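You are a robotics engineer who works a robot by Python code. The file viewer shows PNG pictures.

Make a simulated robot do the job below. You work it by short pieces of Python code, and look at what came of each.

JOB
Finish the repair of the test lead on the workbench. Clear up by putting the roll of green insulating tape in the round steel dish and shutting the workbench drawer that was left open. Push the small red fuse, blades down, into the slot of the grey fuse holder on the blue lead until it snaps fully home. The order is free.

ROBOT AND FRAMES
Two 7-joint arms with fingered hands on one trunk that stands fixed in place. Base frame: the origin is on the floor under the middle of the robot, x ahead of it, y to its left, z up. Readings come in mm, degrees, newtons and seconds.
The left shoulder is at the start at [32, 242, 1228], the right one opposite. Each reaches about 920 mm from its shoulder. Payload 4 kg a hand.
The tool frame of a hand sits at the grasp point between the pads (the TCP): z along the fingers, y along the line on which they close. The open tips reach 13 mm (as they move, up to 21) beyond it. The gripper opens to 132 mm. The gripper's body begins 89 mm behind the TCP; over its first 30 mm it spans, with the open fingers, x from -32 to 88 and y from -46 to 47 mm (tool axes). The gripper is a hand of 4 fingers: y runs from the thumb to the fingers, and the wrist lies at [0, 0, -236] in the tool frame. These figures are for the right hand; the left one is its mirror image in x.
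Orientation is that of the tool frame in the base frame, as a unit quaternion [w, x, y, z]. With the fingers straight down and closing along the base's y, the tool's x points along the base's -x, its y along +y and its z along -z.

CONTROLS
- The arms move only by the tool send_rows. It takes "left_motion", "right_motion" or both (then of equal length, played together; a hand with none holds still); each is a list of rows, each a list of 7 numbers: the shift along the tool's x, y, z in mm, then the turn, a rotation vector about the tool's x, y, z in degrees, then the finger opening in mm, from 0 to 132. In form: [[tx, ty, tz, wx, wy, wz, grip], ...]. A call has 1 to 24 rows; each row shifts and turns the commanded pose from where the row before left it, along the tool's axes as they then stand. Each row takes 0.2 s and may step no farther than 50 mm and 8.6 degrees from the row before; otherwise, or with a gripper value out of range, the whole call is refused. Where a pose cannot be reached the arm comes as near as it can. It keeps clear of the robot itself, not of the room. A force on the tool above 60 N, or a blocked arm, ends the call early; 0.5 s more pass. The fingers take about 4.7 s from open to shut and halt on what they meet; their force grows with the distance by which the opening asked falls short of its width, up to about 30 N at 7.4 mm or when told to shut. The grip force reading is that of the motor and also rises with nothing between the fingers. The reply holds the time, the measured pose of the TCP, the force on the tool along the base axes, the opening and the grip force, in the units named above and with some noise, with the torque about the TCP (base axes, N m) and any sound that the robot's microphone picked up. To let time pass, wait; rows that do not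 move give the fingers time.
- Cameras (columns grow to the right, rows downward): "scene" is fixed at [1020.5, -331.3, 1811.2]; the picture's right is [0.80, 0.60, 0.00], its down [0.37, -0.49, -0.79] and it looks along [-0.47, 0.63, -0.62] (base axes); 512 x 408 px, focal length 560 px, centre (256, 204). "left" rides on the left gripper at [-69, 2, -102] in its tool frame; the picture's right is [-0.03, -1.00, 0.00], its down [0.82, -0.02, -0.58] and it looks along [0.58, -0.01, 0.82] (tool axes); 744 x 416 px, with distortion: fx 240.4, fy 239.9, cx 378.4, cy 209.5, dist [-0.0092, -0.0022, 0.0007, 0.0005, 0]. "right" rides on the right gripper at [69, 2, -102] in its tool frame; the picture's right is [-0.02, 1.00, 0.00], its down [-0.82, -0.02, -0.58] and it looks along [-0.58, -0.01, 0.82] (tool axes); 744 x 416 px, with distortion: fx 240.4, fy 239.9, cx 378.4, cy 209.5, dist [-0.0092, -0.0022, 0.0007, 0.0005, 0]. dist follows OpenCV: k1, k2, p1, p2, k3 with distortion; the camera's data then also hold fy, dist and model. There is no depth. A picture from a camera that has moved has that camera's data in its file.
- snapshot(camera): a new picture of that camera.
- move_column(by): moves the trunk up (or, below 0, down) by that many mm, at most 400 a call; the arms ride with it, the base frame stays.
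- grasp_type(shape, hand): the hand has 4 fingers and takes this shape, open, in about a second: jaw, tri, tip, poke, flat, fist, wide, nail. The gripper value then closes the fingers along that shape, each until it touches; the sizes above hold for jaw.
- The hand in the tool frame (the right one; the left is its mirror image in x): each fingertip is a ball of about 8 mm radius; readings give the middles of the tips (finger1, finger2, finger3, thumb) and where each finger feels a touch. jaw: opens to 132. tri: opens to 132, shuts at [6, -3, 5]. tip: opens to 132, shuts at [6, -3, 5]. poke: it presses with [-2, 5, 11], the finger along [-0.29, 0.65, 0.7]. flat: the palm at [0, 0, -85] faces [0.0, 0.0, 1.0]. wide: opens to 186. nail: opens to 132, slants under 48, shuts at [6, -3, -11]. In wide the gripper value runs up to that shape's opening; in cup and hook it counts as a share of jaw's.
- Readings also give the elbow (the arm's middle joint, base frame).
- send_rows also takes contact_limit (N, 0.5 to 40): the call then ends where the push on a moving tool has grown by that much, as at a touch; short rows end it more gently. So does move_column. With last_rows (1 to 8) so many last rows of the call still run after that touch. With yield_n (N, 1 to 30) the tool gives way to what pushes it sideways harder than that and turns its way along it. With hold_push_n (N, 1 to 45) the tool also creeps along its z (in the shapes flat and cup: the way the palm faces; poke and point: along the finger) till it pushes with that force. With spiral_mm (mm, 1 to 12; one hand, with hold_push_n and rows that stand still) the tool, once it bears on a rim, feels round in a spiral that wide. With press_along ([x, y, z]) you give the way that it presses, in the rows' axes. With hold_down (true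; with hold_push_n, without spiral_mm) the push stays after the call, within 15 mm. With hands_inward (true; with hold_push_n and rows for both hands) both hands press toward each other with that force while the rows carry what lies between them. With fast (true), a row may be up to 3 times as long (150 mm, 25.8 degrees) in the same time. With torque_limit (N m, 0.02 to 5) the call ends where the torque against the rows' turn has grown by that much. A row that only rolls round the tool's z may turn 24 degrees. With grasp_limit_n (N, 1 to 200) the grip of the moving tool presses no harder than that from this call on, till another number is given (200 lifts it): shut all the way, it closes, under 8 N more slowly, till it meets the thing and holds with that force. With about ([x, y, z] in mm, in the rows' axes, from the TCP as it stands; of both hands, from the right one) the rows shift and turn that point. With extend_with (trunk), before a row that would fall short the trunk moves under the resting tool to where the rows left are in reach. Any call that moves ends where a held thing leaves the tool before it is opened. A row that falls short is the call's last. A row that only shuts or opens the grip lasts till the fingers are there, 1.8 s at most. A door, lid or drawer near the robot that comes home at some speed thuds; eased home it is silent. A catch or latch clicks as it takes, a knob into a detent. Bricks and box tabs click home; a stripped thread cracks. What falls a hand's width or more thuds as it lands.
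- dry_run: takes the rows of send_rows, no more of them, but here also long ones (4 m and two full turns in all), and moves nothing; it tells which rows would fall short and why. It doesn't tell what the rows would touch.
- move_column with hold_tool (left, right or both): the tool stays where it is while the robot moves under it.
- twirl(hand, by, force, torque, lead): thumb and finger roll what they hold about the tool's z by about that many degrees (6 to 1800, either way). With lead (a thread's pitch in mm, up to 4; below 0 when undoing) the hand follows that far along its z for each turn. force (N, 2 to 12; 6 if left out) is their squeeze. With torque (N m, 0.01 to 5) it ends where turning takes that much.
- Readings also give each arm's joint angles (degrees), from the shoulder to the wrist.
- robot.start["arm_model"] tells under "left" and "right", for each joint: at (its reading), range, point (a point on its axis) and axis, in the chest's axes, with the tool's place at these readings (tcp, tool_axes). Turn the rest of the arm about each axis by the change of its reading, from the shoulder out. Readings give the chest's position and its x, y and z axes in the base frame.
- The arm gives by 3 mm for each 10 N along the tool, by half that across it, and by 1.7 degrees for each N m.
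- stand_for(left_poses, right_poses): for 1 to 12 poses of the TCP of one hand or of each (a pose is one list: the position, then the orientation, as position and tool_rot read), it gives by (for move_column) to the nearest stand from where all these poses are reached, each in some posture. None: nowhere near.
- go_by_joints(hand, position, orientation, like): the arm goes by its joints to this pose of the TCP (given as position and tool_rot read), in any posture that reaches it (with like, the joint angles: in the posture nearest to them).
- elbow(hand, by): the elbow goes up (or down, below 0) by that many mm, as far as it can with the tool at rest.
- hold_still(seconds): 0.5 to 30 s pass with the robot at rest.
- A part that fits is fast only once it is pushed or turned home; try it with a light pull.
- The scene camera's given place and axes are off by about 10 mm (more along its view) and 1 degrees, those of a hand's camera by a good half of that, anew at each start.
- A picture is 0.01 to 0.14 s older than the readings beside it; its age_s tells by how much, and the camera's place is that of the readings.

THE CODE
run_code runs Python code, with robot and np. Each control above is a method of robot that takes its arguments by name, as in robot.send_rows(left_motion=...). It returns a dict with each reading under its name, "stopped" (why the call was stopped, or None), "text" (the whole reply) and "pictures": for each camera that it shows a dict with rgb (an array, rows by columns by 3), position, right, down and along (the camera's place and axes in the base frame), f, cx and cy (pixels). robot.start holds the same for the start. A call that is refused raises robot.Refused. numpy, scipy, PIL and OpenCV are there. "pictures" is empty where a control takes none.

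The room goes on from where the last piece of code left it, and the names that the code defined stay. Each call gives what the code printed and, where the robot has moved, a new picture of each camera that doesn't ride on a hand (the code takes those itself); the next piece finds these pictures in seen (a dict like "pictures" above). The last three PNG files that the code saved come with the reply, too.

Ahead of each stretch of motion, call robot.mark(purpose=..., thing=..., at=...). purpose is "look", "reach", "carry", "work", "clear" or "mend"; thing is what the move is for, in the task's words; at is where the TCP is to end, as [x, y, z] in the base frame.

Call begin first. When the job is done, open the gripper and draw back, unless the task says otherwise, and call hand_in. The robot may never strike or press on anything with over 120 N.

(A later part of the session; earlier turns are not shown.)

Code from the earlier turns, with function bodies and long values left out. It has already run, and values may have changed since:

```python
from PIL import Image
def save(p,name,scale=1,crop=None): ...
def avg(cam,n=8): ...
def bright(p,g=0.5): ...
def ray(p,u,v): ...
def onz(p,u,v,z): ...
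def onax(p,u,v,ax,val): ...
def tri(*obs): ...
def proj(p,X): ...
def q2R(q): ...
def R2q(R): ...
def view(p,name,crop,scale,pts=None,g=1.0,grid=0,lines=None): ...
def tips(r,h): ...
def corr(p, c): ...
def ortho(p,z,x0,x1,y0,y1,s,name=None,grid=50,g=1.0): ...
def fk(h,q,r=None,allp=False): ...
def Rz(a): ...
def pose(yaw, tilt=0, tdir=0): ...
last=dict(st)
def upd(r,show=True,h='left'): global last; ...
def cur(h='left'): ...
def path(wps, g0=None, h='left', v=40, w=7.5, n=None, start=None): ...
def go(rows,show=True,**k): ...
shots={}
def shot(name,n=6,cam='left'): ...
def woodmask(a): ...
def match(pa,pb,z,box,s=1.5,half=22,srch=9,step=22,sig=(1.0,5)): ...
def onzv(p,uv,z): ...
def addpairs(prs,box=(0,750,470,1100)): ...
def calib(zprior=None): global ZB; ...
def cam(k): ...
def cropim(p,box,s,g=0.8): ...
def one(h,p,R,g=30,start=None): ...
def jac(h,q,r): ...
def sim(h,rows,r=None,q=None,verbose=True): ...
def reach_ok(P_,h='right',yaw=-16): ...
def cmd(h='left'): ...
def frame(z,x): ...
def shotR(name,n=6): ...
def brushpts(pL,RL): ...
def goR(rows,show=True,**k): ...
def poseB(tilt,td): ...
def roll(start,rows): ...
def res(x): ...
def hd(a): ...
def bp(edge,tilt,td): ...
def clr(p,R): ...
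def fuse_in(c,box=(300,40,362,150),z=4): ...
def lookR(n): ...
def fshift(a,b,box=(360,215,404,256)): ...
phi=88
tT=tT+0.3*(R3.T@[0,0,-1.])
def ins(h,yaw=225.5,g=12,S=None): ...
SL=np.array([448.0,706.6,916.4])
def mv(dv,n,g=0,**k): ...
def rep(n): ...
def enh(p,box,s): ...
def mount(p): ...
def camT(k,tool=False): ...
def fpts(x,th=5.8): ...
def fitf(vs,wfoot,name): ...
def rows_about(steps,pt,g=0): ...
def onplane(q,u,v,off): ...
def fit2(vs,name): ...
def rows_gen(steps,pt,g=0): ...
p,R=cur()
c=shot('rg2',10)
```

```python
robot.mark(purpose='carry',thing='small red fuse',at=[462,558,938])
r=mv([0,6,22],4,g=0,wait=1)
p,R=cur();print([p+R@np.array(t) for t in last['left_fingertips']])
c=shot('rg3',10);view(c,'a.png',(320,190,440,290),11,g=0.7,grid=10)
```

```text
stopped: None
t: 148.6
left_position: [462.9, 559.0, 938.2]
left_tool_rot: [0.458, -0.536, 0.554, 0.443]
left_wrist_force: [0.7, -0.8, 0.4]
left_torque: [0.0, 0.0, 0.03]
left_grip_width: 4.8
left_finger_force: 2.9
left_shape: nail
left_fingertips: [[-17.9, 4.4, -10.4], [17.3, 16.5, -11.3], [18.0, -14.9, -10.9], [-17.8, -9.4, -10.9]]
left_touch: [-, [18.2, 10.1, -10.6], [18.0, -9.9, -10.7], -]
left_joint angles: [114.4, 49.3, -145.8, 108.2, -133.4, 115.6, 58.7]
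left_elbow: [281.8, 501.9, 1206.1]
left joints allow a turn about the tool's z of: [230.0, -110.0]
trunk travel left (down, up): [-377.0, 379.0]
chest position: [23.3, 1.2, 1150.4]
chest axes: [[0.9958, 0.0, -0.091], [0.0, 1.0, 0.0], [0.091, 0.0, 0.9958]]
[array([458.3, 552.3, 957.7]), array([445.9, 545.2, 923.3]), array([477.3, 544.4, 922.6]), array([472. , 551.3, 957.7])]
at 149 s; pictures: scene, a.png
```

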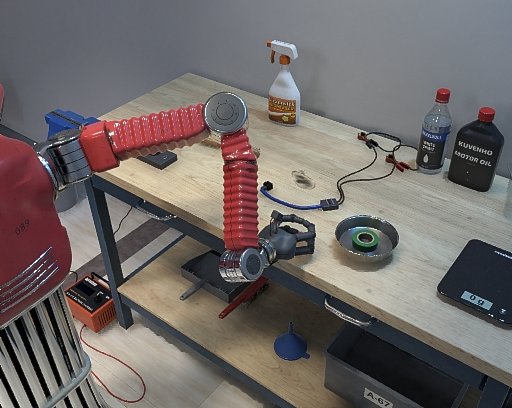

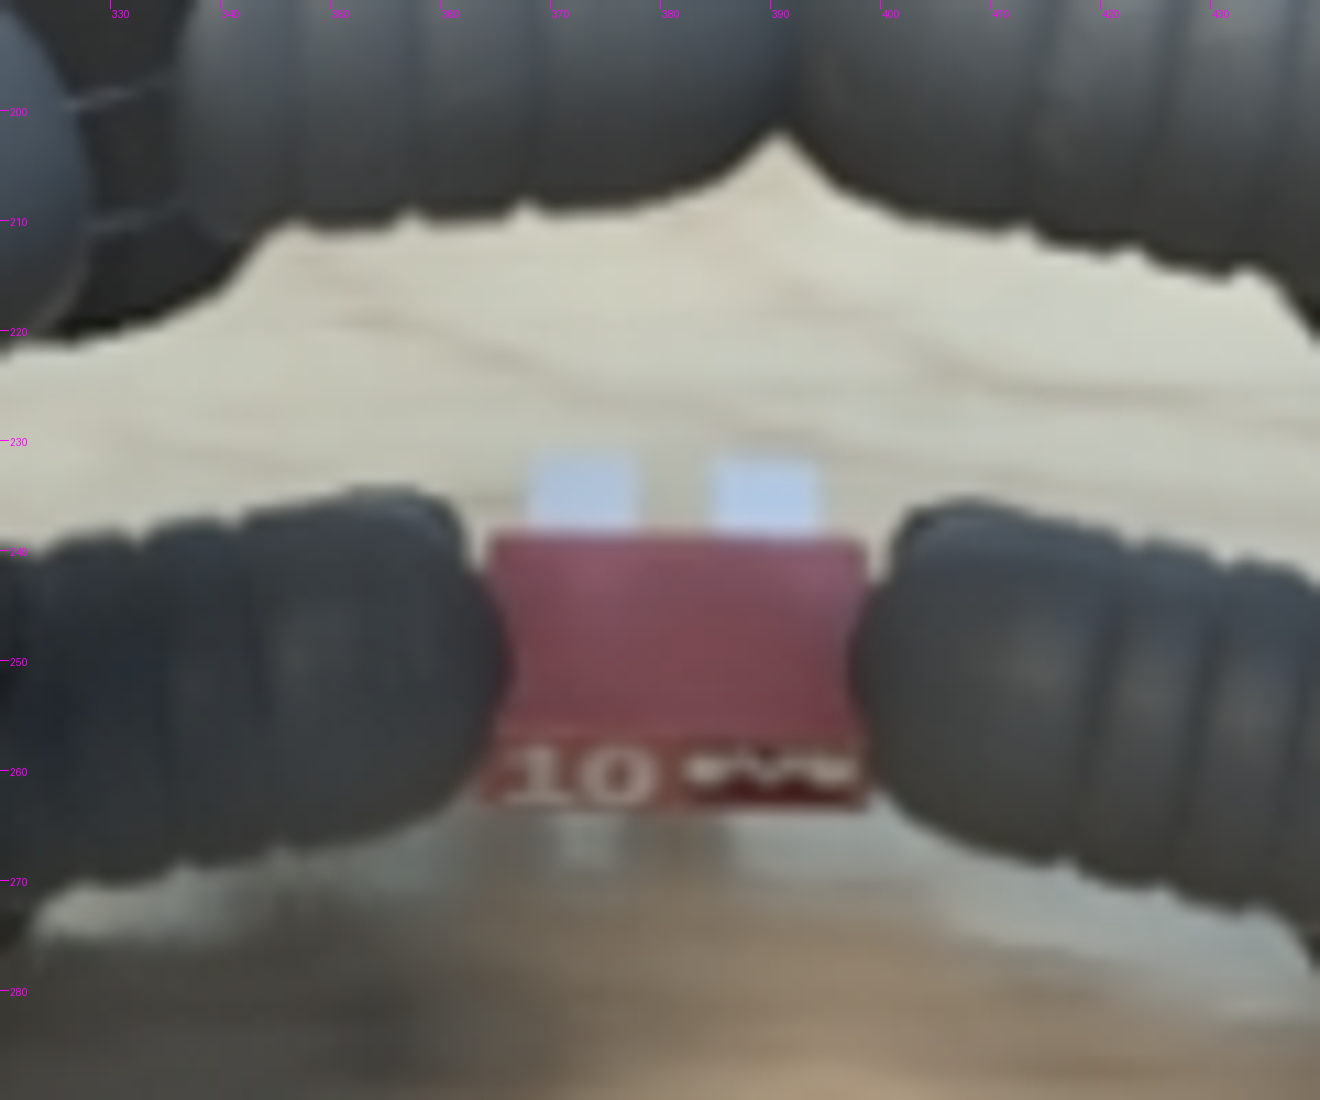

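```python
a=np.asarray(shots['rg3']['rgb'],float)
for v in range(227,243): print(v,a[v,370:377].mean(0),a[v,387:393].mean(0))
for v in range(253,267): print(v,a[v,368:395].mean(0))
print(a[240:242,360:369].mean(0),a[240:242,394:403].mean(0))
x=fitf([256.3,263.0,238.2,230.9],34.5,'rg3');print(fpts(x))
print([k for k in shots])
```

```text
227 [166.2 165.9 151.2] [171.  170.4 156.8]
228 [169.  170.1 155.6] [164.3 163.1 149.5]
229 [169.2 172.3 159.8] [154.  153.1 140.6]
230 [163.3 170.1 164.7] [152.7 154.8 147.8]
231 [157.2 170.1 177.1] [150.6 159.7 164.7]
232 [152.4 171.1 190.4] [154.8 172.9 192.4]
233 [149.9 171.9 197.8] [154.2 179.1 209. ]
234 [149.1 172.3 200.2] [151.7 179.6 213.9]
235 [150.  172.9 201.1] [151.2 179.9 215.3]
236 [154.8 173.5 201. ] [155.3 181.7 216.9]
237 [158.1 164.1 189. ] [163.1 179.4 212.1]
238 [126.3 110.7 131.6] [140.7 137.1 164.1]
239 [99.8 63.6 80.5] [104.2  78.   98.6]
240 [102.1  55.8  70. ] [97.3 57.6 73.3]
241 [101.   53.4  66.1] [97.6 54.  67.3]
242 [98.4 52.1 64.2] [94.6 51.6 63.9]
253 [81.8 39.6 45.5]
254 [81.8 39.  44.8]
255 [83.7 40.6 45.2]
256 [84.6 43.6 45.5]
257 [76.3 41.9 40.1]
258 [82.  55.8 51. ]
259 [94.2 73.1 66.6]
260 [86.9 66.5 60.2]
261 [71.4 49.7 44.6]
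262 [70.2 48.9 44.4]
263 [76.9 61.  55.9]
264 [96.1 89.1 83.3]
265 [90.7 89.7 83.3]
266 [86.2 86.4 79.6]
[[ 32.   35.2  38.4]
 [ 36.1  38.2  40. ]
 [ 67.5  66.4  65.9]
 [108.7  99.3  98.3]
 [ 90.   67.7  69.7]
 [ 79.2  45.1  51.4]
 [ 84.2  43.8  52.8]
 [ 87.5  45.   55.2]
 [ 90.3  47.3  58.1]] [[102.   60.3  75.5]
 [100.6  59.8  74.2]
 [ 98.2  59.9  72.6]
 [ 90.8  58.4  67.5]
 [ 99.4  77.7  80. ]
 [139.8 128.9 125.2]
 [104.1 100.4  95.8]
 [ 50.6  50.8  49.1]
 [ 38.8  41.2  43. ]]
rg3 [ 21.6 -13.8   8.9] [ 0.2 -0.7  0.4  0.1  0.4] [0.8 0.8 1.1] tip [462.9 560.4 919. ] head [462.3 541.4 919.6]
[[ 18.7   0.  -14.2]
 [ 24.4   0.  -13.3]
 [ 17.    0.   -2.7]
 [ 18.2   0.    4.9]
 [ 18.6   0.    5. ]]
['start', 'low', 'above_tape', 'tape_grip', 'above_dish', 'in_dish', 'dish_out', 'drawer1', 'drawer2', 'drawer3', 'above_brush', 'brush_grip', 'brush_lift', 'hand1', 'Rhand1', 'hand2', 'Rhand2', 'hand3', 'Rhand3', 'hand4', 'Rhand4', 'wait1', 'R1', 'wait2', 'R2', 'wait3', 'R3', 'wait4', 'R4', 'wait5', 'R5', 'wait6', 'R6', 'floor1', 'R7', 'floor2', 'floor3', 'floor4', 'floor5', 'up1', 'lay1', 'lay2', 're1', 're2', 're3', 're4', 'in1', 'in2', 'in2b', 'in3', 'in4', 'in5', 'rg1', 'rg2', 'rg3', 'rg4', 'rg0']
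at 149 s; pictures: none, as the robot has not moved
```

```python
SL=np.array([446.3,706.9,916.4]);tT=np.array([18.2,0.1,4.5])
cL=cmd('left');E=ins(16,yaw=226,g=10)
rows=path([(cL[0]+[0,12,28],pose(phi+6,58,phi),0),([445,640,985],pose(160,22,70),0),(ins(42,yaw=218,g=10)),E],g0=0,start=cL,w=7.6)
print(len(rows));print(robot.dry_run(left_motion=rows[:24])['text'][:600])
print(sim('left',rows,False))
for k in ['in3','in4','in5']:
    p,R=shots[k]['tcp'];print(k,p,p+R@np.array([20.3,0.2,11.7]))
view(camT('in4'),'a.png',(345,195,420,262),14,g=0.55,grid=5,pts=proj(camT('in4'),np.array([SL])))
```

```text
23
every row is in reach
left fingertips at the last pose, as now bent (base frame): [[422.0, 676.0, 941.0], [455.0, 694.0, 948.0], [433.0, 715.0, 948.0], [413.0, 685.0, 941.0]]
[ 116.   51. -145.  109. -132.  114.   58.] elbow [ 273.  506. 1213.] err 0.0
[ 120.   54. -144.  111. -131.  112.   56.] elbow [ 254.  520. 1221.] err 0.0
[ 125.   59. -142.  112. -128.  108.   52.] elbow [ 227.  537. 1227.] err 0.0
[ 127.   63. -139.  111. -125.  106.   50.] elbow [ 207.  549. 1226.] err 0.0
[ 128.   65. -137.  109. -123.  105.   54.] elbow [ 197.  554. 1224.] err 0.0
[ 129.   67. -135.  108. -121.  104.   57.] elbow [ 186.  560. 1221.] err 0.0
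[ 130.   69. -133.  106. -119.  103.   60.] elbow [ 175.  566. 1216.] err 0.0
[ 131.   72. -132.  105. -117.  102.   63.] elbow [ 162.  572. 1211.] err 0.0
[ 132.   74. -130.  104. -115.  100.   66.] elbow [ 149.  578. 1205.] err 0.0
[ 133.   77. -129.  102. -113.   99.   69.] elbow [ 135.  583. 1198.] err 0.0
[ 134.   80. -127.  101. -112.   98.   72.] elbow [ 122.  587. 1190.] err 0.0
[ 135.   83. -126.  100. -110.   96.   75.] elbow [ 108.  591. 1182.] err 0.0
[ 136.   85. -125.   99. -109.   94.   79.] elbow [  95.  594. 1172.] err 0.0
[ 137.   87. -124.   98. -108.   93.   83.] elbow [  89.  595. 1168.] err 0.0
[ 137.   87. -124.   95. -106.   93.   88.] elbow [  88.  595. 1168.] err 0.0
[ 137.   87. -124.   92. -104.   93.   93.] elbow [  88.  595. 1167.] err 0.0
[ 137.   87. -124.   89. -102.   92.   98.] elbow [  86.  595. 1166.] err 0.0
[ 137.   87. -124.   87. -101.   92.  103.] elbow [  85.  596. 1165.] err 0.0
[ 136.   88. -124.   84.  -99.   91.  108.] elbow [  84.  596. 1164.] err 0.0
[ 136.   88. -124.   82.  -97.   89.  113.] elbow [  82.  596. 1162.] err 0.0
[ 136.   89. -124.   81.  -95.   88.  120.] elbow [  79.  596. 1159.] err 0.0
[ 134.   89. -125.   82.  -96.   86.  126.] elbow [  80.  596. 1158.] err 0.0
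[ 133.   88. -126.   82.  -96.   84.  130.] elbow [  81.  596. 1158.] err 0.0
[(array([ 116.4,   50.7, -145.4,  109.1, -132.5,  114.2,   57.9]), array([ 272.8,  506.3, 1212.5]), np.float64(4.543289992203245e-09)), (array([ 120.1,   54.2, -143.9,  110.6, -130.9,  111.7,   55.5]), array([ 253.9,  519.7, 1221. ]), np.float64(3.699936931720203e-08)), (array([ 124.7,   59. , -141.7,  111.6, -128.3,  108.2,   51.9]), array([ 227.2,  536.7, 1227.1]), np.float64(9.947346180188052e-08)), (array([ 127.5,   62.7, -139.4,  111. , -125.4,  105.7,   50.5]), array([ 207.1,  548.6, 1226.5]), np.float64(3.333601324237851e-08)), (array([ 128.2,   64.7, -137.3,  109.3, -122.9,  104.8,   53.7]), array([ 197.3,  554.3, 1223.9]), np.float64(2.009557965191638e-09)), (array([ 129.1,   66.9, -135.3,  107.7, -120.7,  103.9,   56.9]), array([ 186.4,  560.3, 1220.6]), np.float64(2.2770828755674015e-09)), (array([ 130.1,   69.2, -133.5,  106.2, -118.6,  102.8,   60. ]), array([ 174.5,  566.3, 1216.4]), np.float64(2.55180121844232e-09)), (array([ 131.1,   71.7, -131.8,  104.9, -116.7,  101.7,   63.1]), array([ 162. ,  572.1, 1211.3]), np.float64(2.7851112370138543e-09)), (array([ 132.1,   74.3, -130.3,  103.6, -114.9,  100.4,   66.2]), array([ 148.8,  577.7, 1205.2]), np.float64(2.9783592913927335e-09)), (array([ 133.2,   77. , -128.8,  102.4, -113.3,   99.1,   69.2]), array([ 135.3,  582.7, 1198.3]), np.float64(3.1483215573849087e-09)), (array([ 134.2,   79.8, -127.4,  101.3, -111.8,   97.6,   72.3]), array([ 121.7,  587.2, 1190.4]), np.float64(3.3181389252834586e-09)), (array([ 135.3,   82.6, -126.1,  100.3, -110.4,   95.9,   75.4]), array([ 108. ,  591. , 1181.7]), np.float64(3.5084617319091893e-09)), (array([ 136.3,   85.4, -124.9,   99.5, -109.1,   94.2,   78.7]), array([  94.6,  594. , 1172.3]),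 np.float64(3.740107057734939e-09)), (array([ 136.7,   86.6, -124.2,   97.7, -107.5,   93.3,   83. ]), array([  88.7,  595. , 1168. ]), np.float64(5.2630706316546625e-09)), (array([ 136.8,   86.6, -124. ,   94.9, -105.8,   93.2,   88.1]), array([  88.4,  595.1, 1167.9]), np.float64(2.2446368653538333e-09)), (array([ 136.8,   86.8, -123.8,   92.1, -104. ,   92.9,   92.9]), array([  87.5,  595.2, 1167.3]), np.float64(2.7617257025812386e-09)), (array([ 136.7,   87.1, -123.6,   89.2, -102.3,   92.3,   97.8]), array([  86.5,  595.4, 1166.3]), np.float64(2.264966348096634e-09)), (array([ 136.5,   87.3, -123.6,   86.6, -100.6,   91.6,  102.7]), array([  85.2,  595.6, 1165.1]), np.float64(1.0234370819104658e-09)), (array([ 136.3,   87.7, -123.6,   84.2,  -98.8,   90.6,  107.9]), array([  83.7,  595.8, 1163.6]), np.float64(4.7758587211796e-09)), (array([ 136. ,   88.1, -123.7,   82.3,  -97.1,   89.5,  113.5]), array([  81.8,  596.1, 1161.6]), np.float64(1.1038413979934295e-08)), (array([ 135.7,   88.7, -123.9,   81.2,  -95.4,   88.1,  119.6]), array([  79.2,  596.5, 1158.9]), np.float64(1.776713724204361e-08)), (array([ 134.3,   88.5, -125.2,   81.7,  -95.7,   86. ,  126.2]), array([  80.2,  596.4, 1158. ]), np.float64(3.818888955762306e-08)), (array([ 133.3,   88.3, -126.1,   81.9,  -95.7,   84.4,  129.6]), array([  81.3,  596.3, 1157.6]), np.float64(1.6366936954954808e-08))]
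in3 [432.5 693.5 924.2] [448.1 709.4 916.9]
in4 [431.3 690.2 919.6] [447.2 706.4 913.9]
in5 [433.3 690.8 918.6] [449.2 707.  912.9]
at 149 s; pictures: scene, a.png
```

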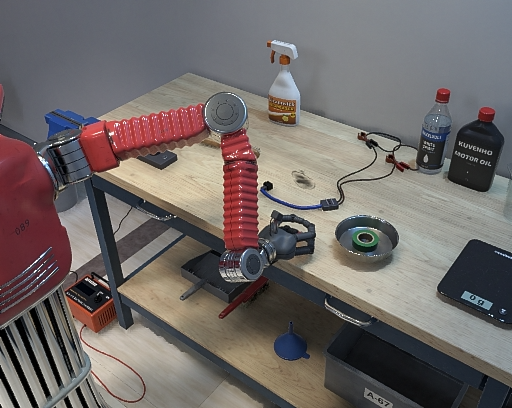

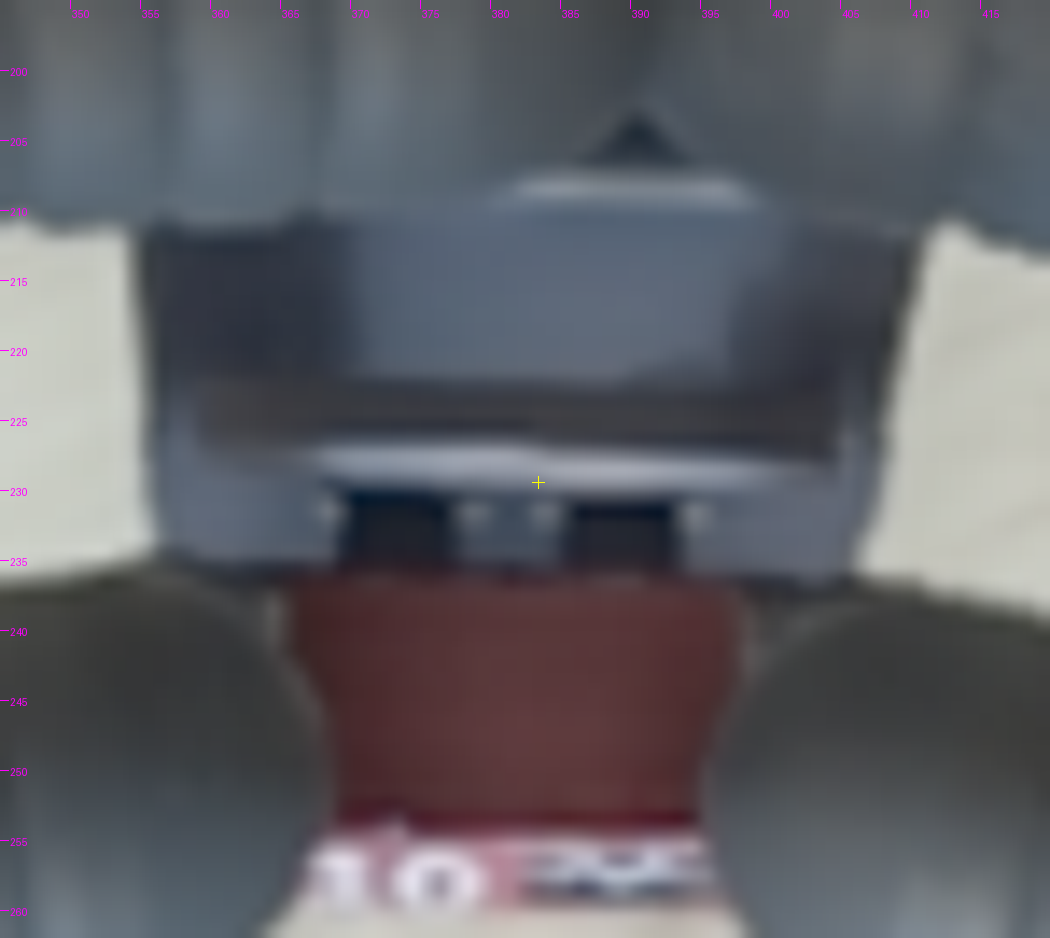

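```python
E=ins(12,yaw=226,g=10)
rows=path([(cL[0]+[0,12,28],pose(phi+6,58,phi),0),([445,640,985],pose(160,22,70),0),(ins(42,yaw=218,g=10)),E],g0=0,start=cL,w=7.6)
print(len(rows))
robot.mark(purpose='carry',thing='small red fuse',at=[float(x) for x in E[0]])
r=go(rows)
c=shot('j1',12);c=camT('j1');p,R=cur();print('tip',p+R@tT)
view(c,'a.png',(345,185,420,270),13,g=0.55,grid=5,pts=proj(c,np.array([SL,p+R@tT])));view(c,'b.png',(0,0,744,416),2)
```

```text
23
stopped: None
t: 153.7
left_position: [434.1, 694.6, 930.7]
left_tool_rot: [-0.032, 0.918, 0.388, 0.08]
left_wrist_force: [0.0, 0.1, -0.6]
left_torque: [0.02, -0.02, 0.0]
left_grip_width: 5.5
left_finger_force: 2.7
left_shape: nail
left_fingertips: [[-17.9, 4.4, -10.4], [17.3, 16.5, -11.3], [17.5, -14.6, -9.5], [-17.8, -9.4, -10.9]]
left_touch: [-, [17.7, 9.7, -10.3], [18.8, -9.4, -11.1], -]
left_joint angles: [121.0, 88.2, -114.2, 81.4, -95.5, 83.9, 129.2]
left_elbow: [83.3, 595.4, 1151.6]
left joints allow a turn about the tool's z of: [300.0, -40.0]
trunk travel left (down, up): [-377.0, 379.0]
chest position: [23.2, 1.2, 1150.0]
chest axes: [[0.9958, 0.0, -0.0912], [0.0, 1.0, 0.0], [0.0912, 0.0, 0.9958]]
tip [447.2 707.9 929.4]
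at 154 s; pictures: scene, a.png, b.png
```

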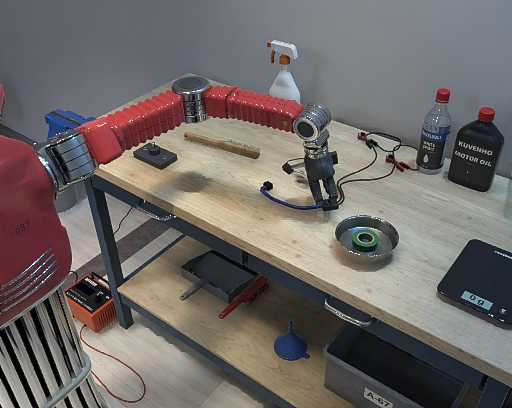

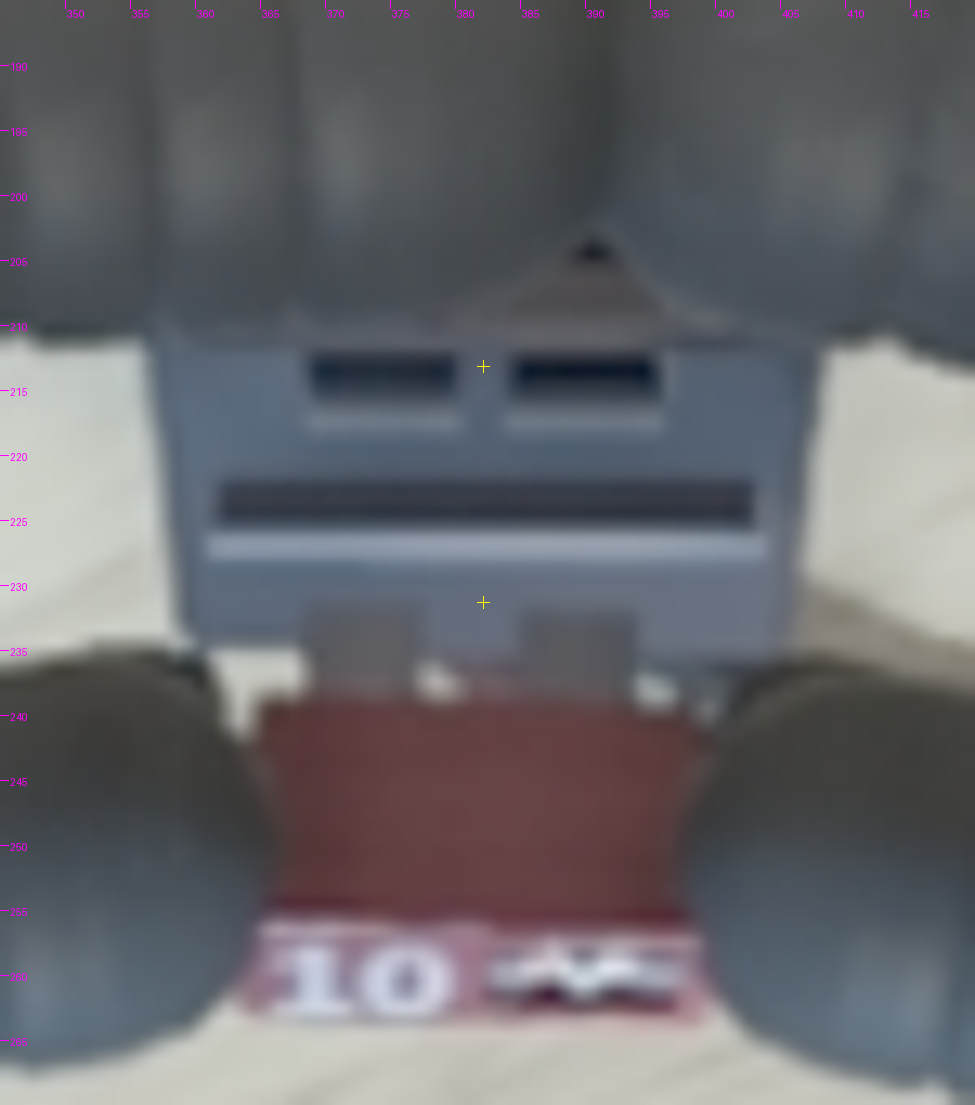

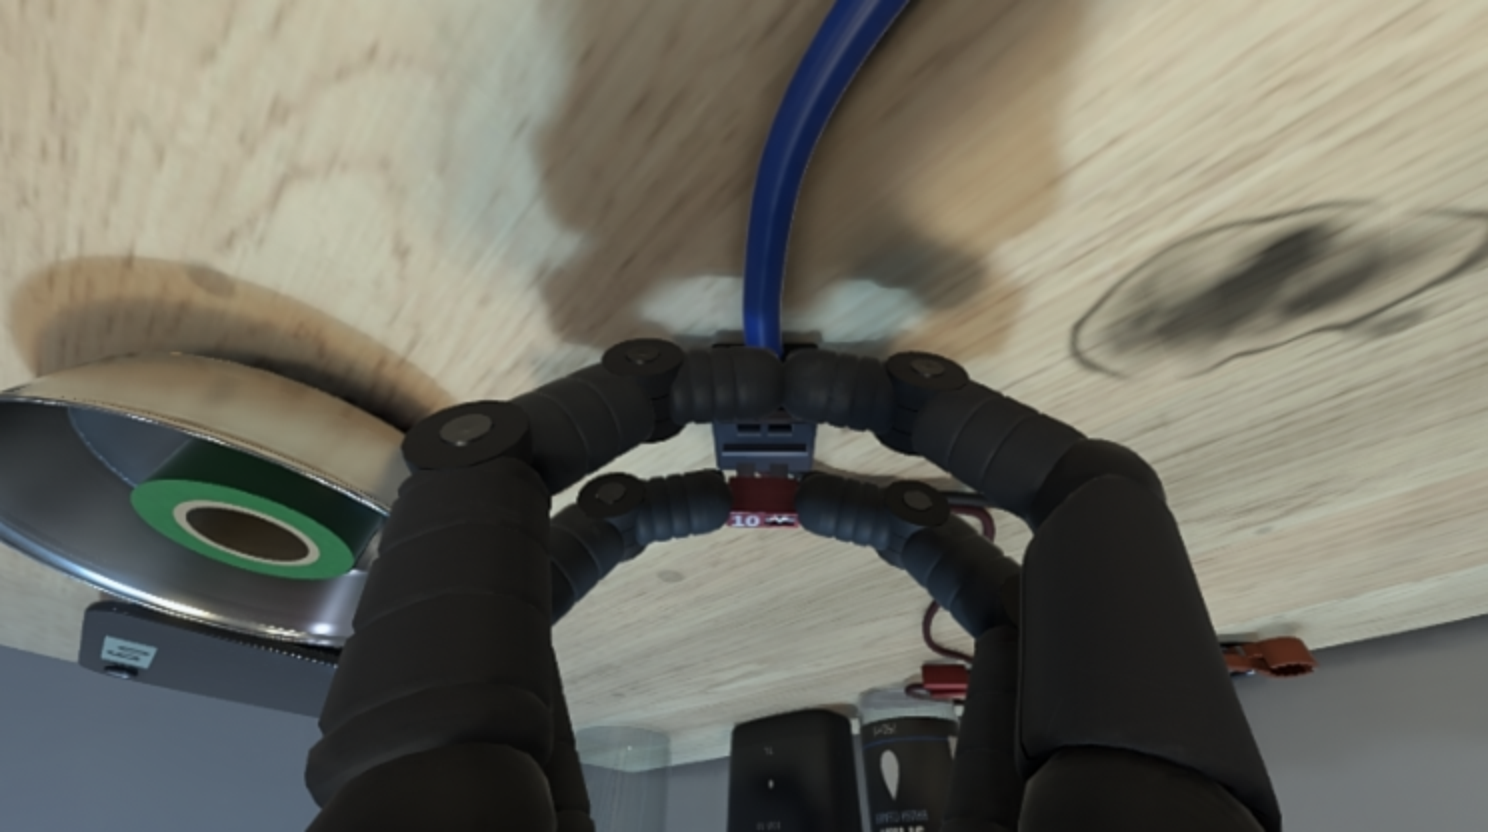

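```python
from scipy.ndimage import gaussian_filter1d as g1
def edge(a,u0,u1,v0,v1,sgn,ch=None):
    pr=a[:,u0:u1].mean(1);pr=pr.mean(1) if ch is None else pr@np.array(ch,float)
    d=sgn*np.diff(pr);i=v0+np.argmax(d[v0:v1]);y0,y1,y2=d[i-1:i+2];return i+0.5+0.5*(y0-y2)/(y0-2*y1+y2)+0.5
def edgeu(a,v0,v1,u0,u1,sgn,ch=None): return edge(a.transpose(1,0,2),v0,v1,u0,u1,sgn,ch)
a=np.asarray(shots['j1']['rgb'],float);c=camT('j1')
def hdg(v0,v1,sgn,z,ua=(366,372),ub=(392,398),ch=None):
    va,vb=edge(a,*ua,v0,v1,sgn,ch),edge(a,*ub,v0,v1,sgn,ch);A,B=onz(c,np.mean(ua),va,z),onz(c,np.mean(ub),vb,z)
    print(round(va,2),round(vb,2),(A+B)/2,round(np.degrees(np.arctan2(*(B-A)[1::-1])),1))
hdg(219,224,-1,916.4,(364,370),(394,400));hdg(223,227,1,920.5,(364,370),(394,400));hdg(214,218,1,915,(370,378),(386,394))
hdg(236,241,1,936.7,(370,376),(387,393),ch=[1,-1,0]);hdg(254,259,1,948,(368,374),(392,396));hdg(229,234,-1,929.4,(370,376),(387,393),ch=[0,0,1])
print('slot u',edgeu(a,213,215,366,371,-1),edgeu(a,213,215,377,382,1),edgeu(a,213,215,382,386,-1),edgeu(a,213,215,393,398,1))
B_=[0,0,1];print('blade u',edgeu(a,232,234,366,371,-1,B_),edgeu(a,232,234,375,380,1,B_),edgeu(a,232,235,382,387,-1,B_),edgeu(a,232,235,392,397,1,B_))
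print(onz(c,382.3,215.3,916.4), cmd('left')[0], cur()[0]);p,R=cur();print(np.degrees(np.arctan2(*(-R[:,1])[1::-1])),np.degrees(np.arccos(-R[2,2])))
o_,d_=ray(c,381.2,231.4);D=np.linalg.norm(p+R@tT-o_);print(D,o_+d_*D)
```

```text
221.89 221.9 [451.6 712.7 916.4] 138.7
225.88 225.88 [451.  712.  920.5] 138.7
216.09 216.13 [449.1 709.9 915. ] 138.4
238.23 238.8 [445.6 705.6 936.7] 135.7
255.85 256.89 [445.2 706.  948. ] 134.4
231.4 231.94 [447.7 707.9 929.4] 135.9
slot u 368.76731078904993 380.1217672413793 384.13438101347015 395.84236842105264
blade u 368.14864864864865 377.6926605504587 384.8891304347826 394.08756345177665
[447.5 708.3 916.4] [433.  693.4 929.4] [434.1 694.6 930.7]
135.80700243750513 9.88234150935505
136.82424284384453 [447.6 707.6 929.4]
at 154 s; pictures: scene
```

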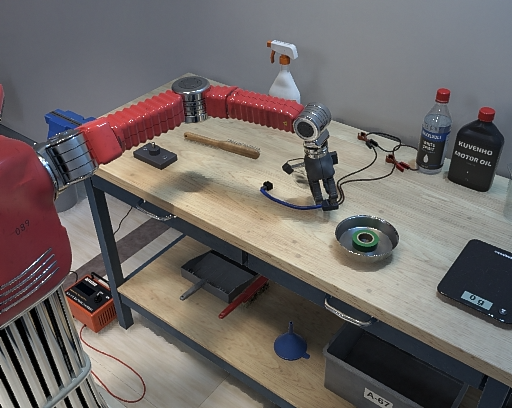

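```python
robot.mark(purpose='carry',thing='small red fuse',at=[434,695,919])
r=go(rows_gen([([-0.13,0.13,-3.8],[0,0,0.55])]*3,tT))
c=shot('j2',12);c=camT('j2');p,R=cur();print('tip',p+R@tT)
SL=np.array([447.2,708.0,916.4])
view(c,'a.png',(345,195,420,270),14,g=0.55,grid=5,pts=proj(c,np.array([SL,p+R@tT])))
```

```text
stopped: None
t: 154.8
left_position: [432.5, 693.6, 917.1]
left_tool_rot: [-0.034, 0.911, 0.403, 0.079]
left_wrist_force: [-0.5, -0.3, -0.5]
left_torque: [0.03, 0.0, 0.03]
left_grip_width: 5.3
left_finger_force: 2.8
left_shape: nail
left_fingertips: [[-17.9, 4.4, -10.4], [17.3, 16.5, -11.3], [17.9, -14.3, -10.6], [-17.8, -9.4, -10.9]]
left_touch: [-, [18.8, 9.6, -10.9], [17.8, -9.2, -11.3], -]
left_joint angles: [119.7, 88.3, -114.7, 81.8, -95.7, 82.4, 131.5]
left_elbow: [87.0, 596.9, 1152.0]
left joints allow a turn about the tool's z of: [300.0, -40.0]
trunk travel left (down, up): [-376.0, 379.0]
chest position: [23.2, 1.2, 1150.0]
chest axes: [[0.9958, 0.0, -0.0912], [0.0, 1.0, 0.0], [0.0912, 0.0, 0.9958]]
tip [445.2 707.4 915.8]
at 155 s; pictures: scene, a.png
```

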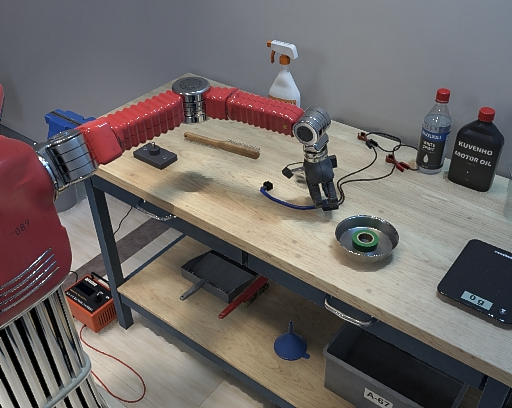

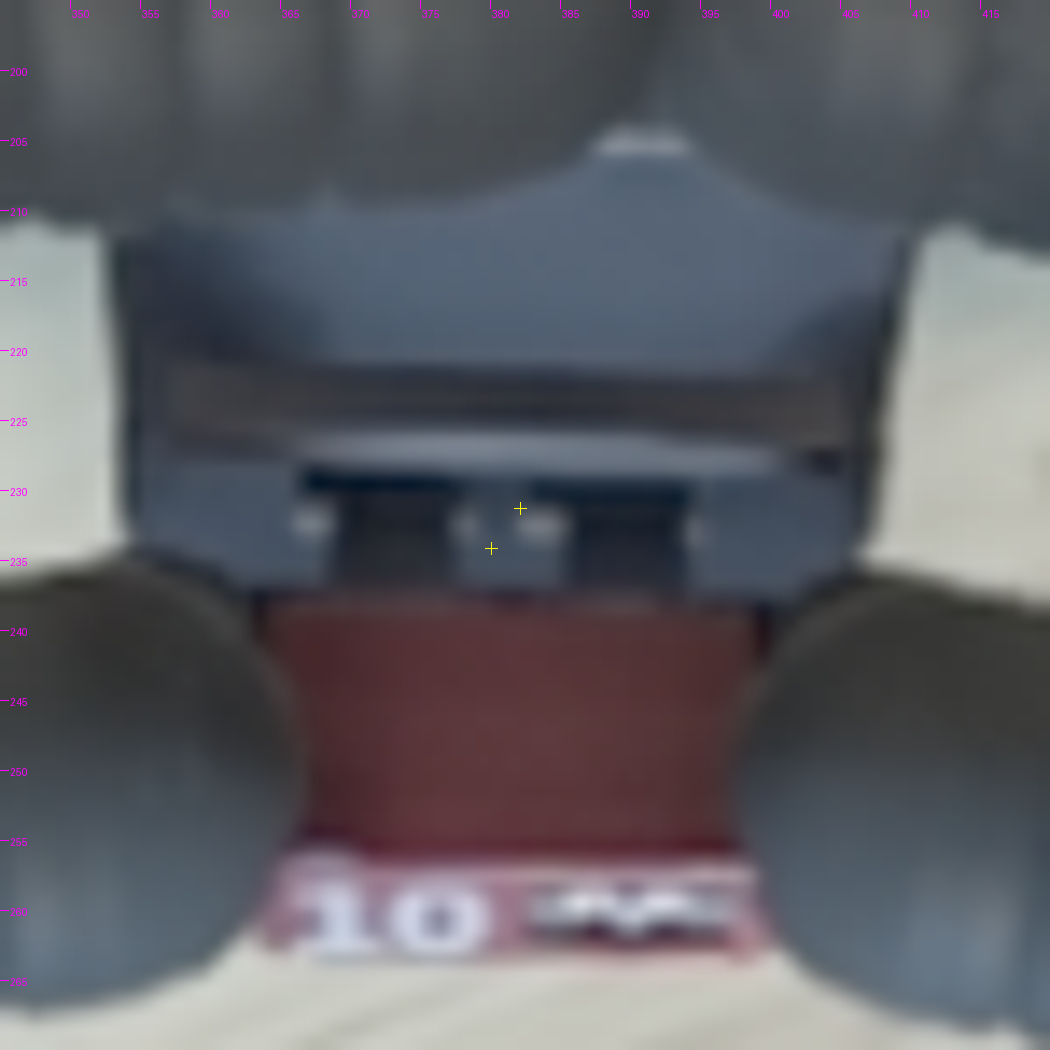

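```python
robot.mark(purpose='work',thing='small red fuse',at=[433,693.5,911])
r=mv([0.5,-0.1,-4.5],4,g=0,wait=2,contact_limit=6)
c=shot('j3',12);c=camT('j3');p,R=cur();print('tip',p+R@tT)
view(c,'a.png',(345,195,420,270),14,g=0.55,grid=5,pts=proj(c,np.array([SL,p+R@tT])))
```

```text
stopped: None
t: 156.5
left_position: [432.3, 692.4, 915.2]
left_tool_rot: [-0.034, 0.911, 0.403, 0.079]
left_wrist_force: [-0.9, 0.1, 2.5]
left_mean force: [-1.03, 0.17, 2.49]
left_torque: [0.03, -0.01, 0.01]
left_grip_width: 5.4
left_finger_force: 3.0
left_shape: nail
left_fingertips: [[-17.9, 4.4, -10.4], [17.3, 16.5, -11.3], [17.9, -14.3, -10.6], [-17.8, -9.4, -10.9]]
left_touch: [-, [18.2, 9.9, -10.2], [17.9, -9.0, -10.9], -]
left_joint angles: [119.3, 88.2, -114.8, 81.7, -95.6, 81.9, 131.6]
left_elbow: [87.0, 596.9, 1152.0]
left joints allow a turn about the tool's z of: [300.0, -40.0]
trunk travel left (down, up): [-376.0, 379.0]
chest position: [23.0, 1.0, 1150.0]
chest axes: [[0.9959, 0.0, -0.091], [0.0, 1.0, 0.0002], [0.091, -0.0002, 0.9959]]
tip [445.  706.2 913.9]
at 156 s; pictures: scene, a.png
```

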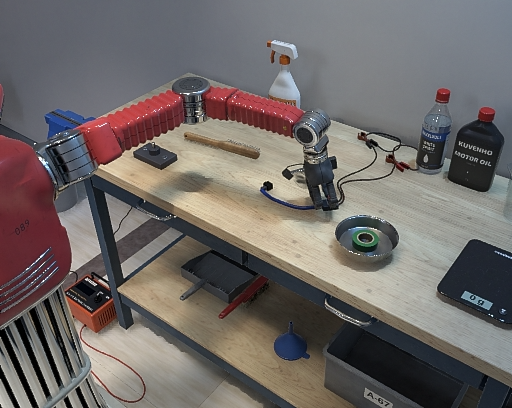

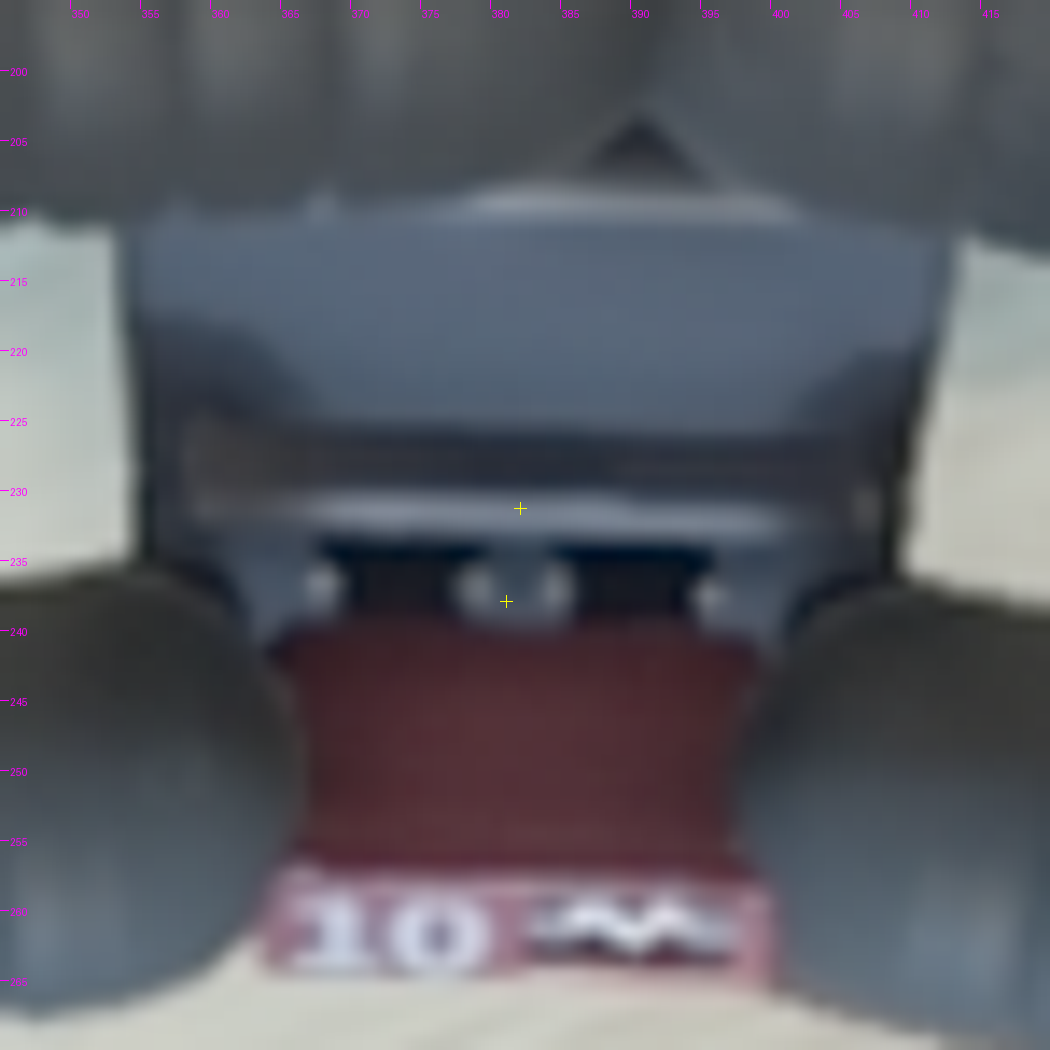

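```python
def meas(k):
    a=np.asarray(shots[k]['rgb'],float)
    return a
for k in ['j1','j2','j3']:
    a=meas(k)
    print(k,'headF',edge(a,368,396,254,260,1),'headB',edge(a,366,398,261,268,-1,ch=[1,-1,0]),edge(a,386,396,261,268,1),'foot',edge(a,380,383,236,243,1,ch=[1,0,-1]),edge(a,366,397,236,243,1,ch=[1,-1,0]))
for k in ['in3','in4','in5','j2','j3']:
    a=meas(k);print(k,'ribtop',edge(a,368,396,218,235,1),edge(a,368,396,222,236,-1),'holder u',edgeu(a,220,230,350,360,-1),edgeu(a,220,230,404,414,1))
ims=[]
for k in ['in3','in4','in5','j3']:
    view(camT(k),'t.png',(350,212,412,268),10,g=0.42,grid=5);ims.append(np.array(Image.open('t.png')))
Image.fromarray(np.vstack([np.hstack(ims[:2]),np.hstack(ims[2:])])).save('a.png')
import os;os.remove('t.png')
```

```text
j1 headF 256.29345352180167 headB 264.5993485342019 263.1433845210294 foot 237.8404255319149 238.70923656927425
j2 headF 256.8909457627672 headB 264.4322625698324 263.1788214541646 foot 237.67123287671234 238.03971291866029
j3 headF 257.94749061913694 headB 265.9544962080173 264.29623754523374 foot 239.83516483516485 239.70430107526883
in3 ribtop 222.42610272876234 224.90583127880802 holder u 355.04877607620887 407.1276103592892
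in4 ribtop 227.04804277068922 229.57770928294613 holder u 355.0503052122639 408.84676585249423
in5 ribtop 227.75665471534114 229.9258032404229 holder u 354.9168843554339 409.65073622425746
j2 ribtop 225.94082863719342 228.69196926915754 holder u 353.11905460592277 408.7606658782862
j3 ribtop 230.62007003317362 233.12888581434564 holder u 354.03691275167785 411.1660838174742
at 156 s; pictures: a.png
```

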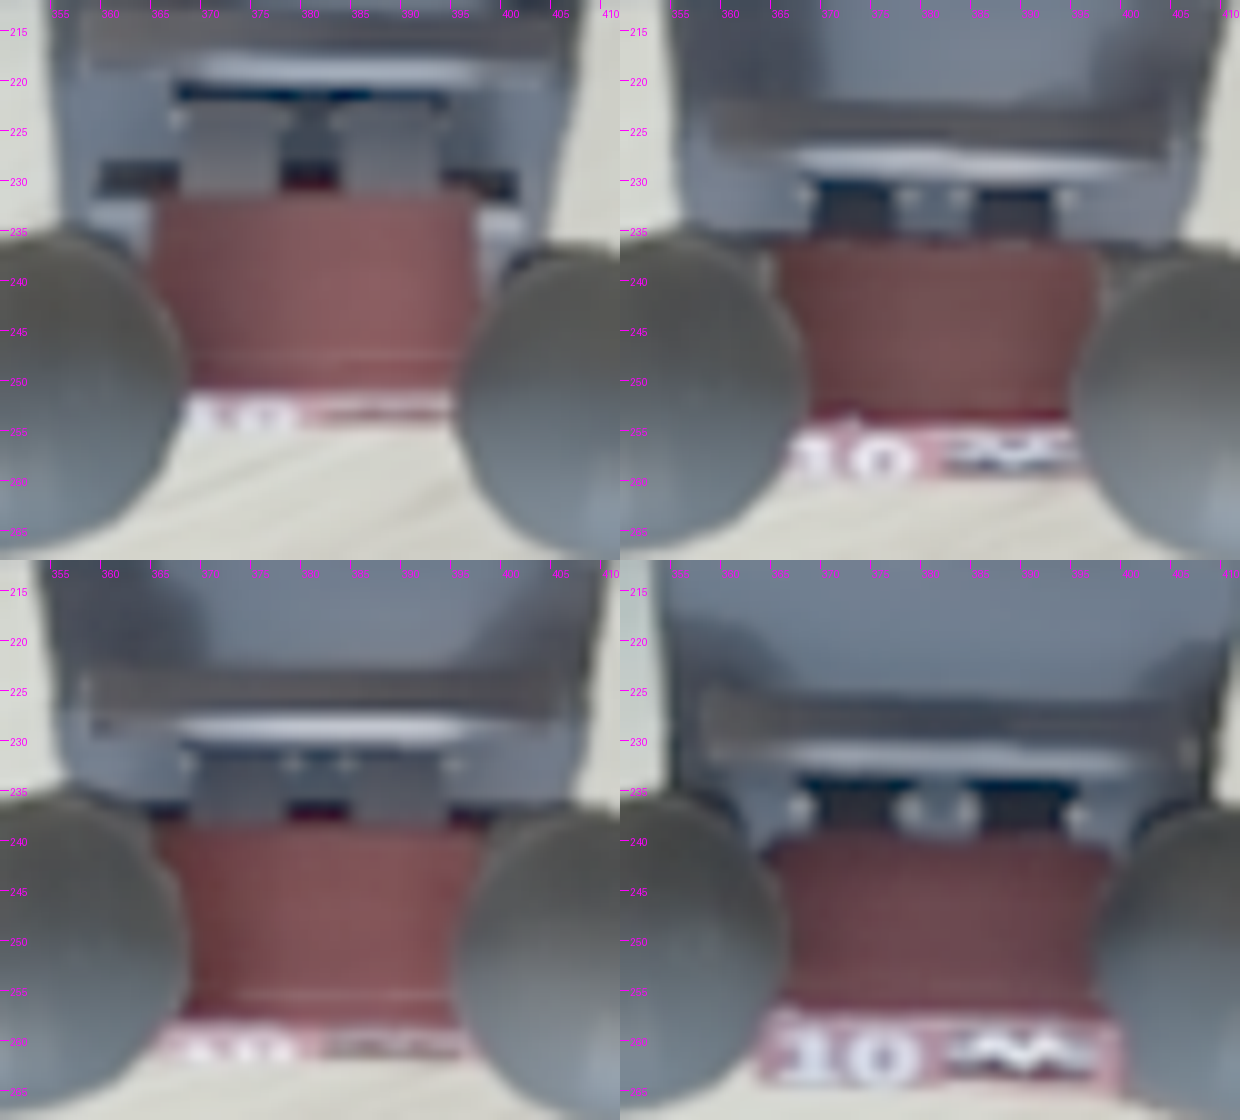

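```python
r=mv([0.6,1.0,-3.5],4,g=0,wait=2)
c=shot('j4',12);c=camT('j4');p,R=cur();print('tip',p+R@tT)
view(c,'a.png',(345,200,420,275),14,g=0.45,grid=5,pts=proj(c,np.array([SL,p+R@tT])))
```

```text
stopped: None
t: 158.2
left_position: [434.1, 695.2, 913.2]
left_tool_rot: [-0.035, 0.911, 0.404, 0.081]
left_wrist_force: [-1.1, -0.1, 4.0]
left_mean force: [-1.1, -0.31, 4.41]
left_torque: [0.04, -0.1, 0.02]
left_grip_width: 6.1
left_finger_force: 2.8
left_shape: nail
left_fingertips: [[-17.9, 4.4, -10.4], [17.3, 16.5, -11.3], [17.9, -14.3, -10.6], [-17.8, -9.4, -10.9]]
left_touch: [-, [17.5, 10.1, -10.9], [17.4, -9.4, -10.3], -]
left_joint angles: [118.9, 88.1, -114.9, 81.5, -95.7, 81.1, 131.6]
left_elbow: [90.1, 595.2, 1155.1]
left joints allow a turn about the tool's z of: [300.0, -40.0]
trunk travel left (down, up): [-376.0, 379.0]
chest position: [22.8, 0.8, 1150.0]
chest axes: [[0.9959, 0.0, -0.0908], [0.0, 1.0, 0.0004], [0.0908, -0.0004, 0.9959]]
tip [446.7 709.  912. ]
at 158 s; pictures: scene, a.png
```

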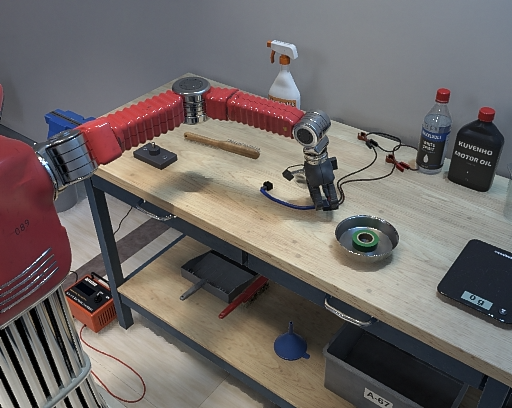

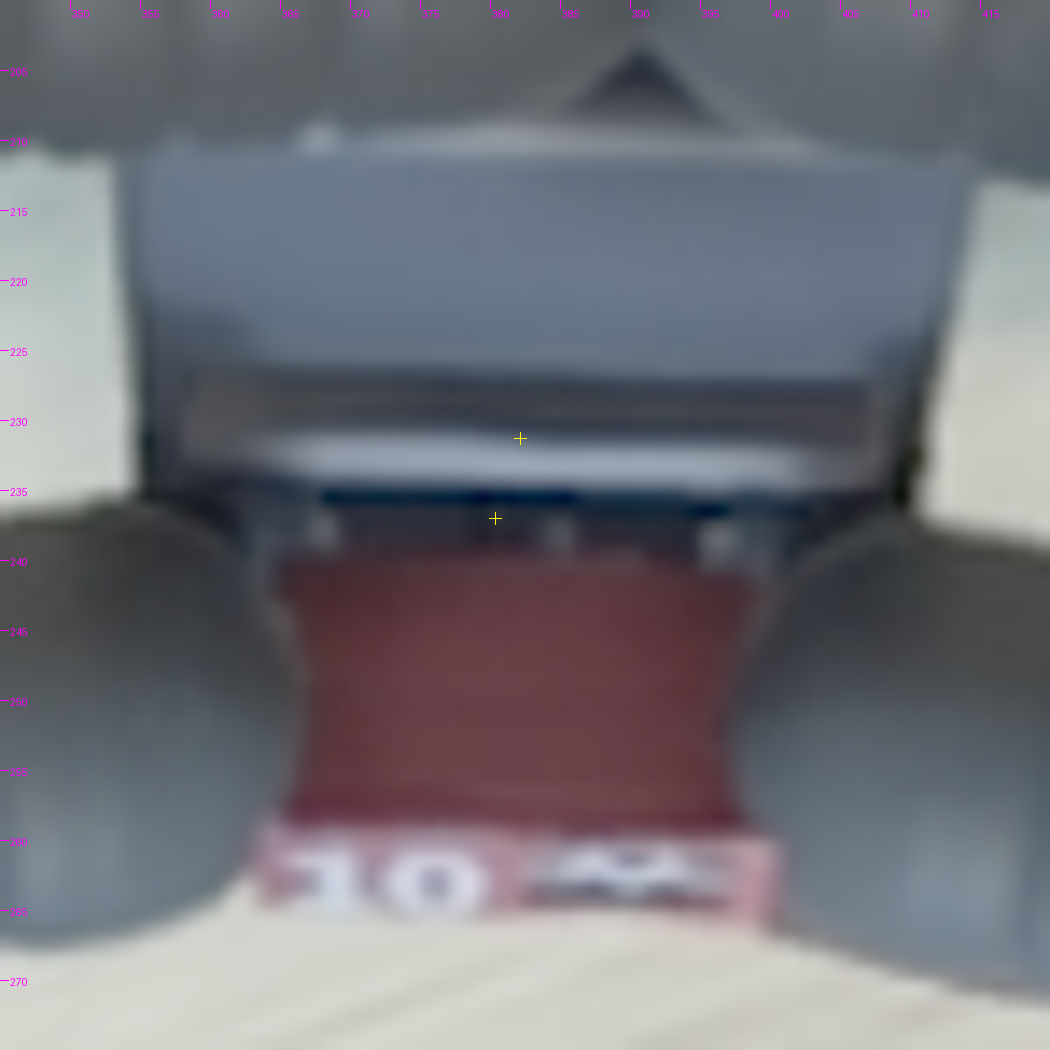

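```python
r=mv([-0.7,-0.7,-3.5],4,g=0,wait=2)
c=shot('j5',12);c=camT('j5');p,R=cur();print('tip',p+R@tT)
view(c,'a.png',(345,200,420,275),14,g=0.45,grid=5,pts=proj(c,np.array([SL,p+R@tT])))
```

```text
stopped: None
t: 159.9
left_position: [434.1, 693.0, 910.6]
left_tool_rot: [-0.036, 0.911, 0.403, 0.082]
left_wrist_force: [-0.9, 2.4, 7.6]
left_mean force: [-0.89, 0.57, 7.74]
left_torque: [0.12, 0.02, 0.05]
left_grip_width: 5.3
left_finger_force: 16.4
left_shape: nail
left_fingertips: [[-18.0, 2.7, -12.1], [17.4, 14.6, -12.1], [18.4, -15.1, -12.4], [-17.7, -6.6, -12.0]]
left_touch: [-, [18.6, 10.3, -7.5], [19.1, -9.9, -7.5], -]
left_joint angles: [118.5, 88.3, -114.9, 82.0, -95.9, 80.8, 132.1]
left_elbow: [84.9, 594.5, 1153.3]
left joints allow a turn about the tool's z of: [300.0, -40.0]
trunk travel left (down, up): [-376.0, 379.0]
chest position: [22.9, -0.7, 1148.7]
chest axes: [[0.9959, 0.0, -0.0907], [0.0, 1.0, 0.0003], [0.0907, -0.0003, 0.9959]]
tip [446.8 706.8 909.4]
at 160 s; pictures: scene, a.png
```

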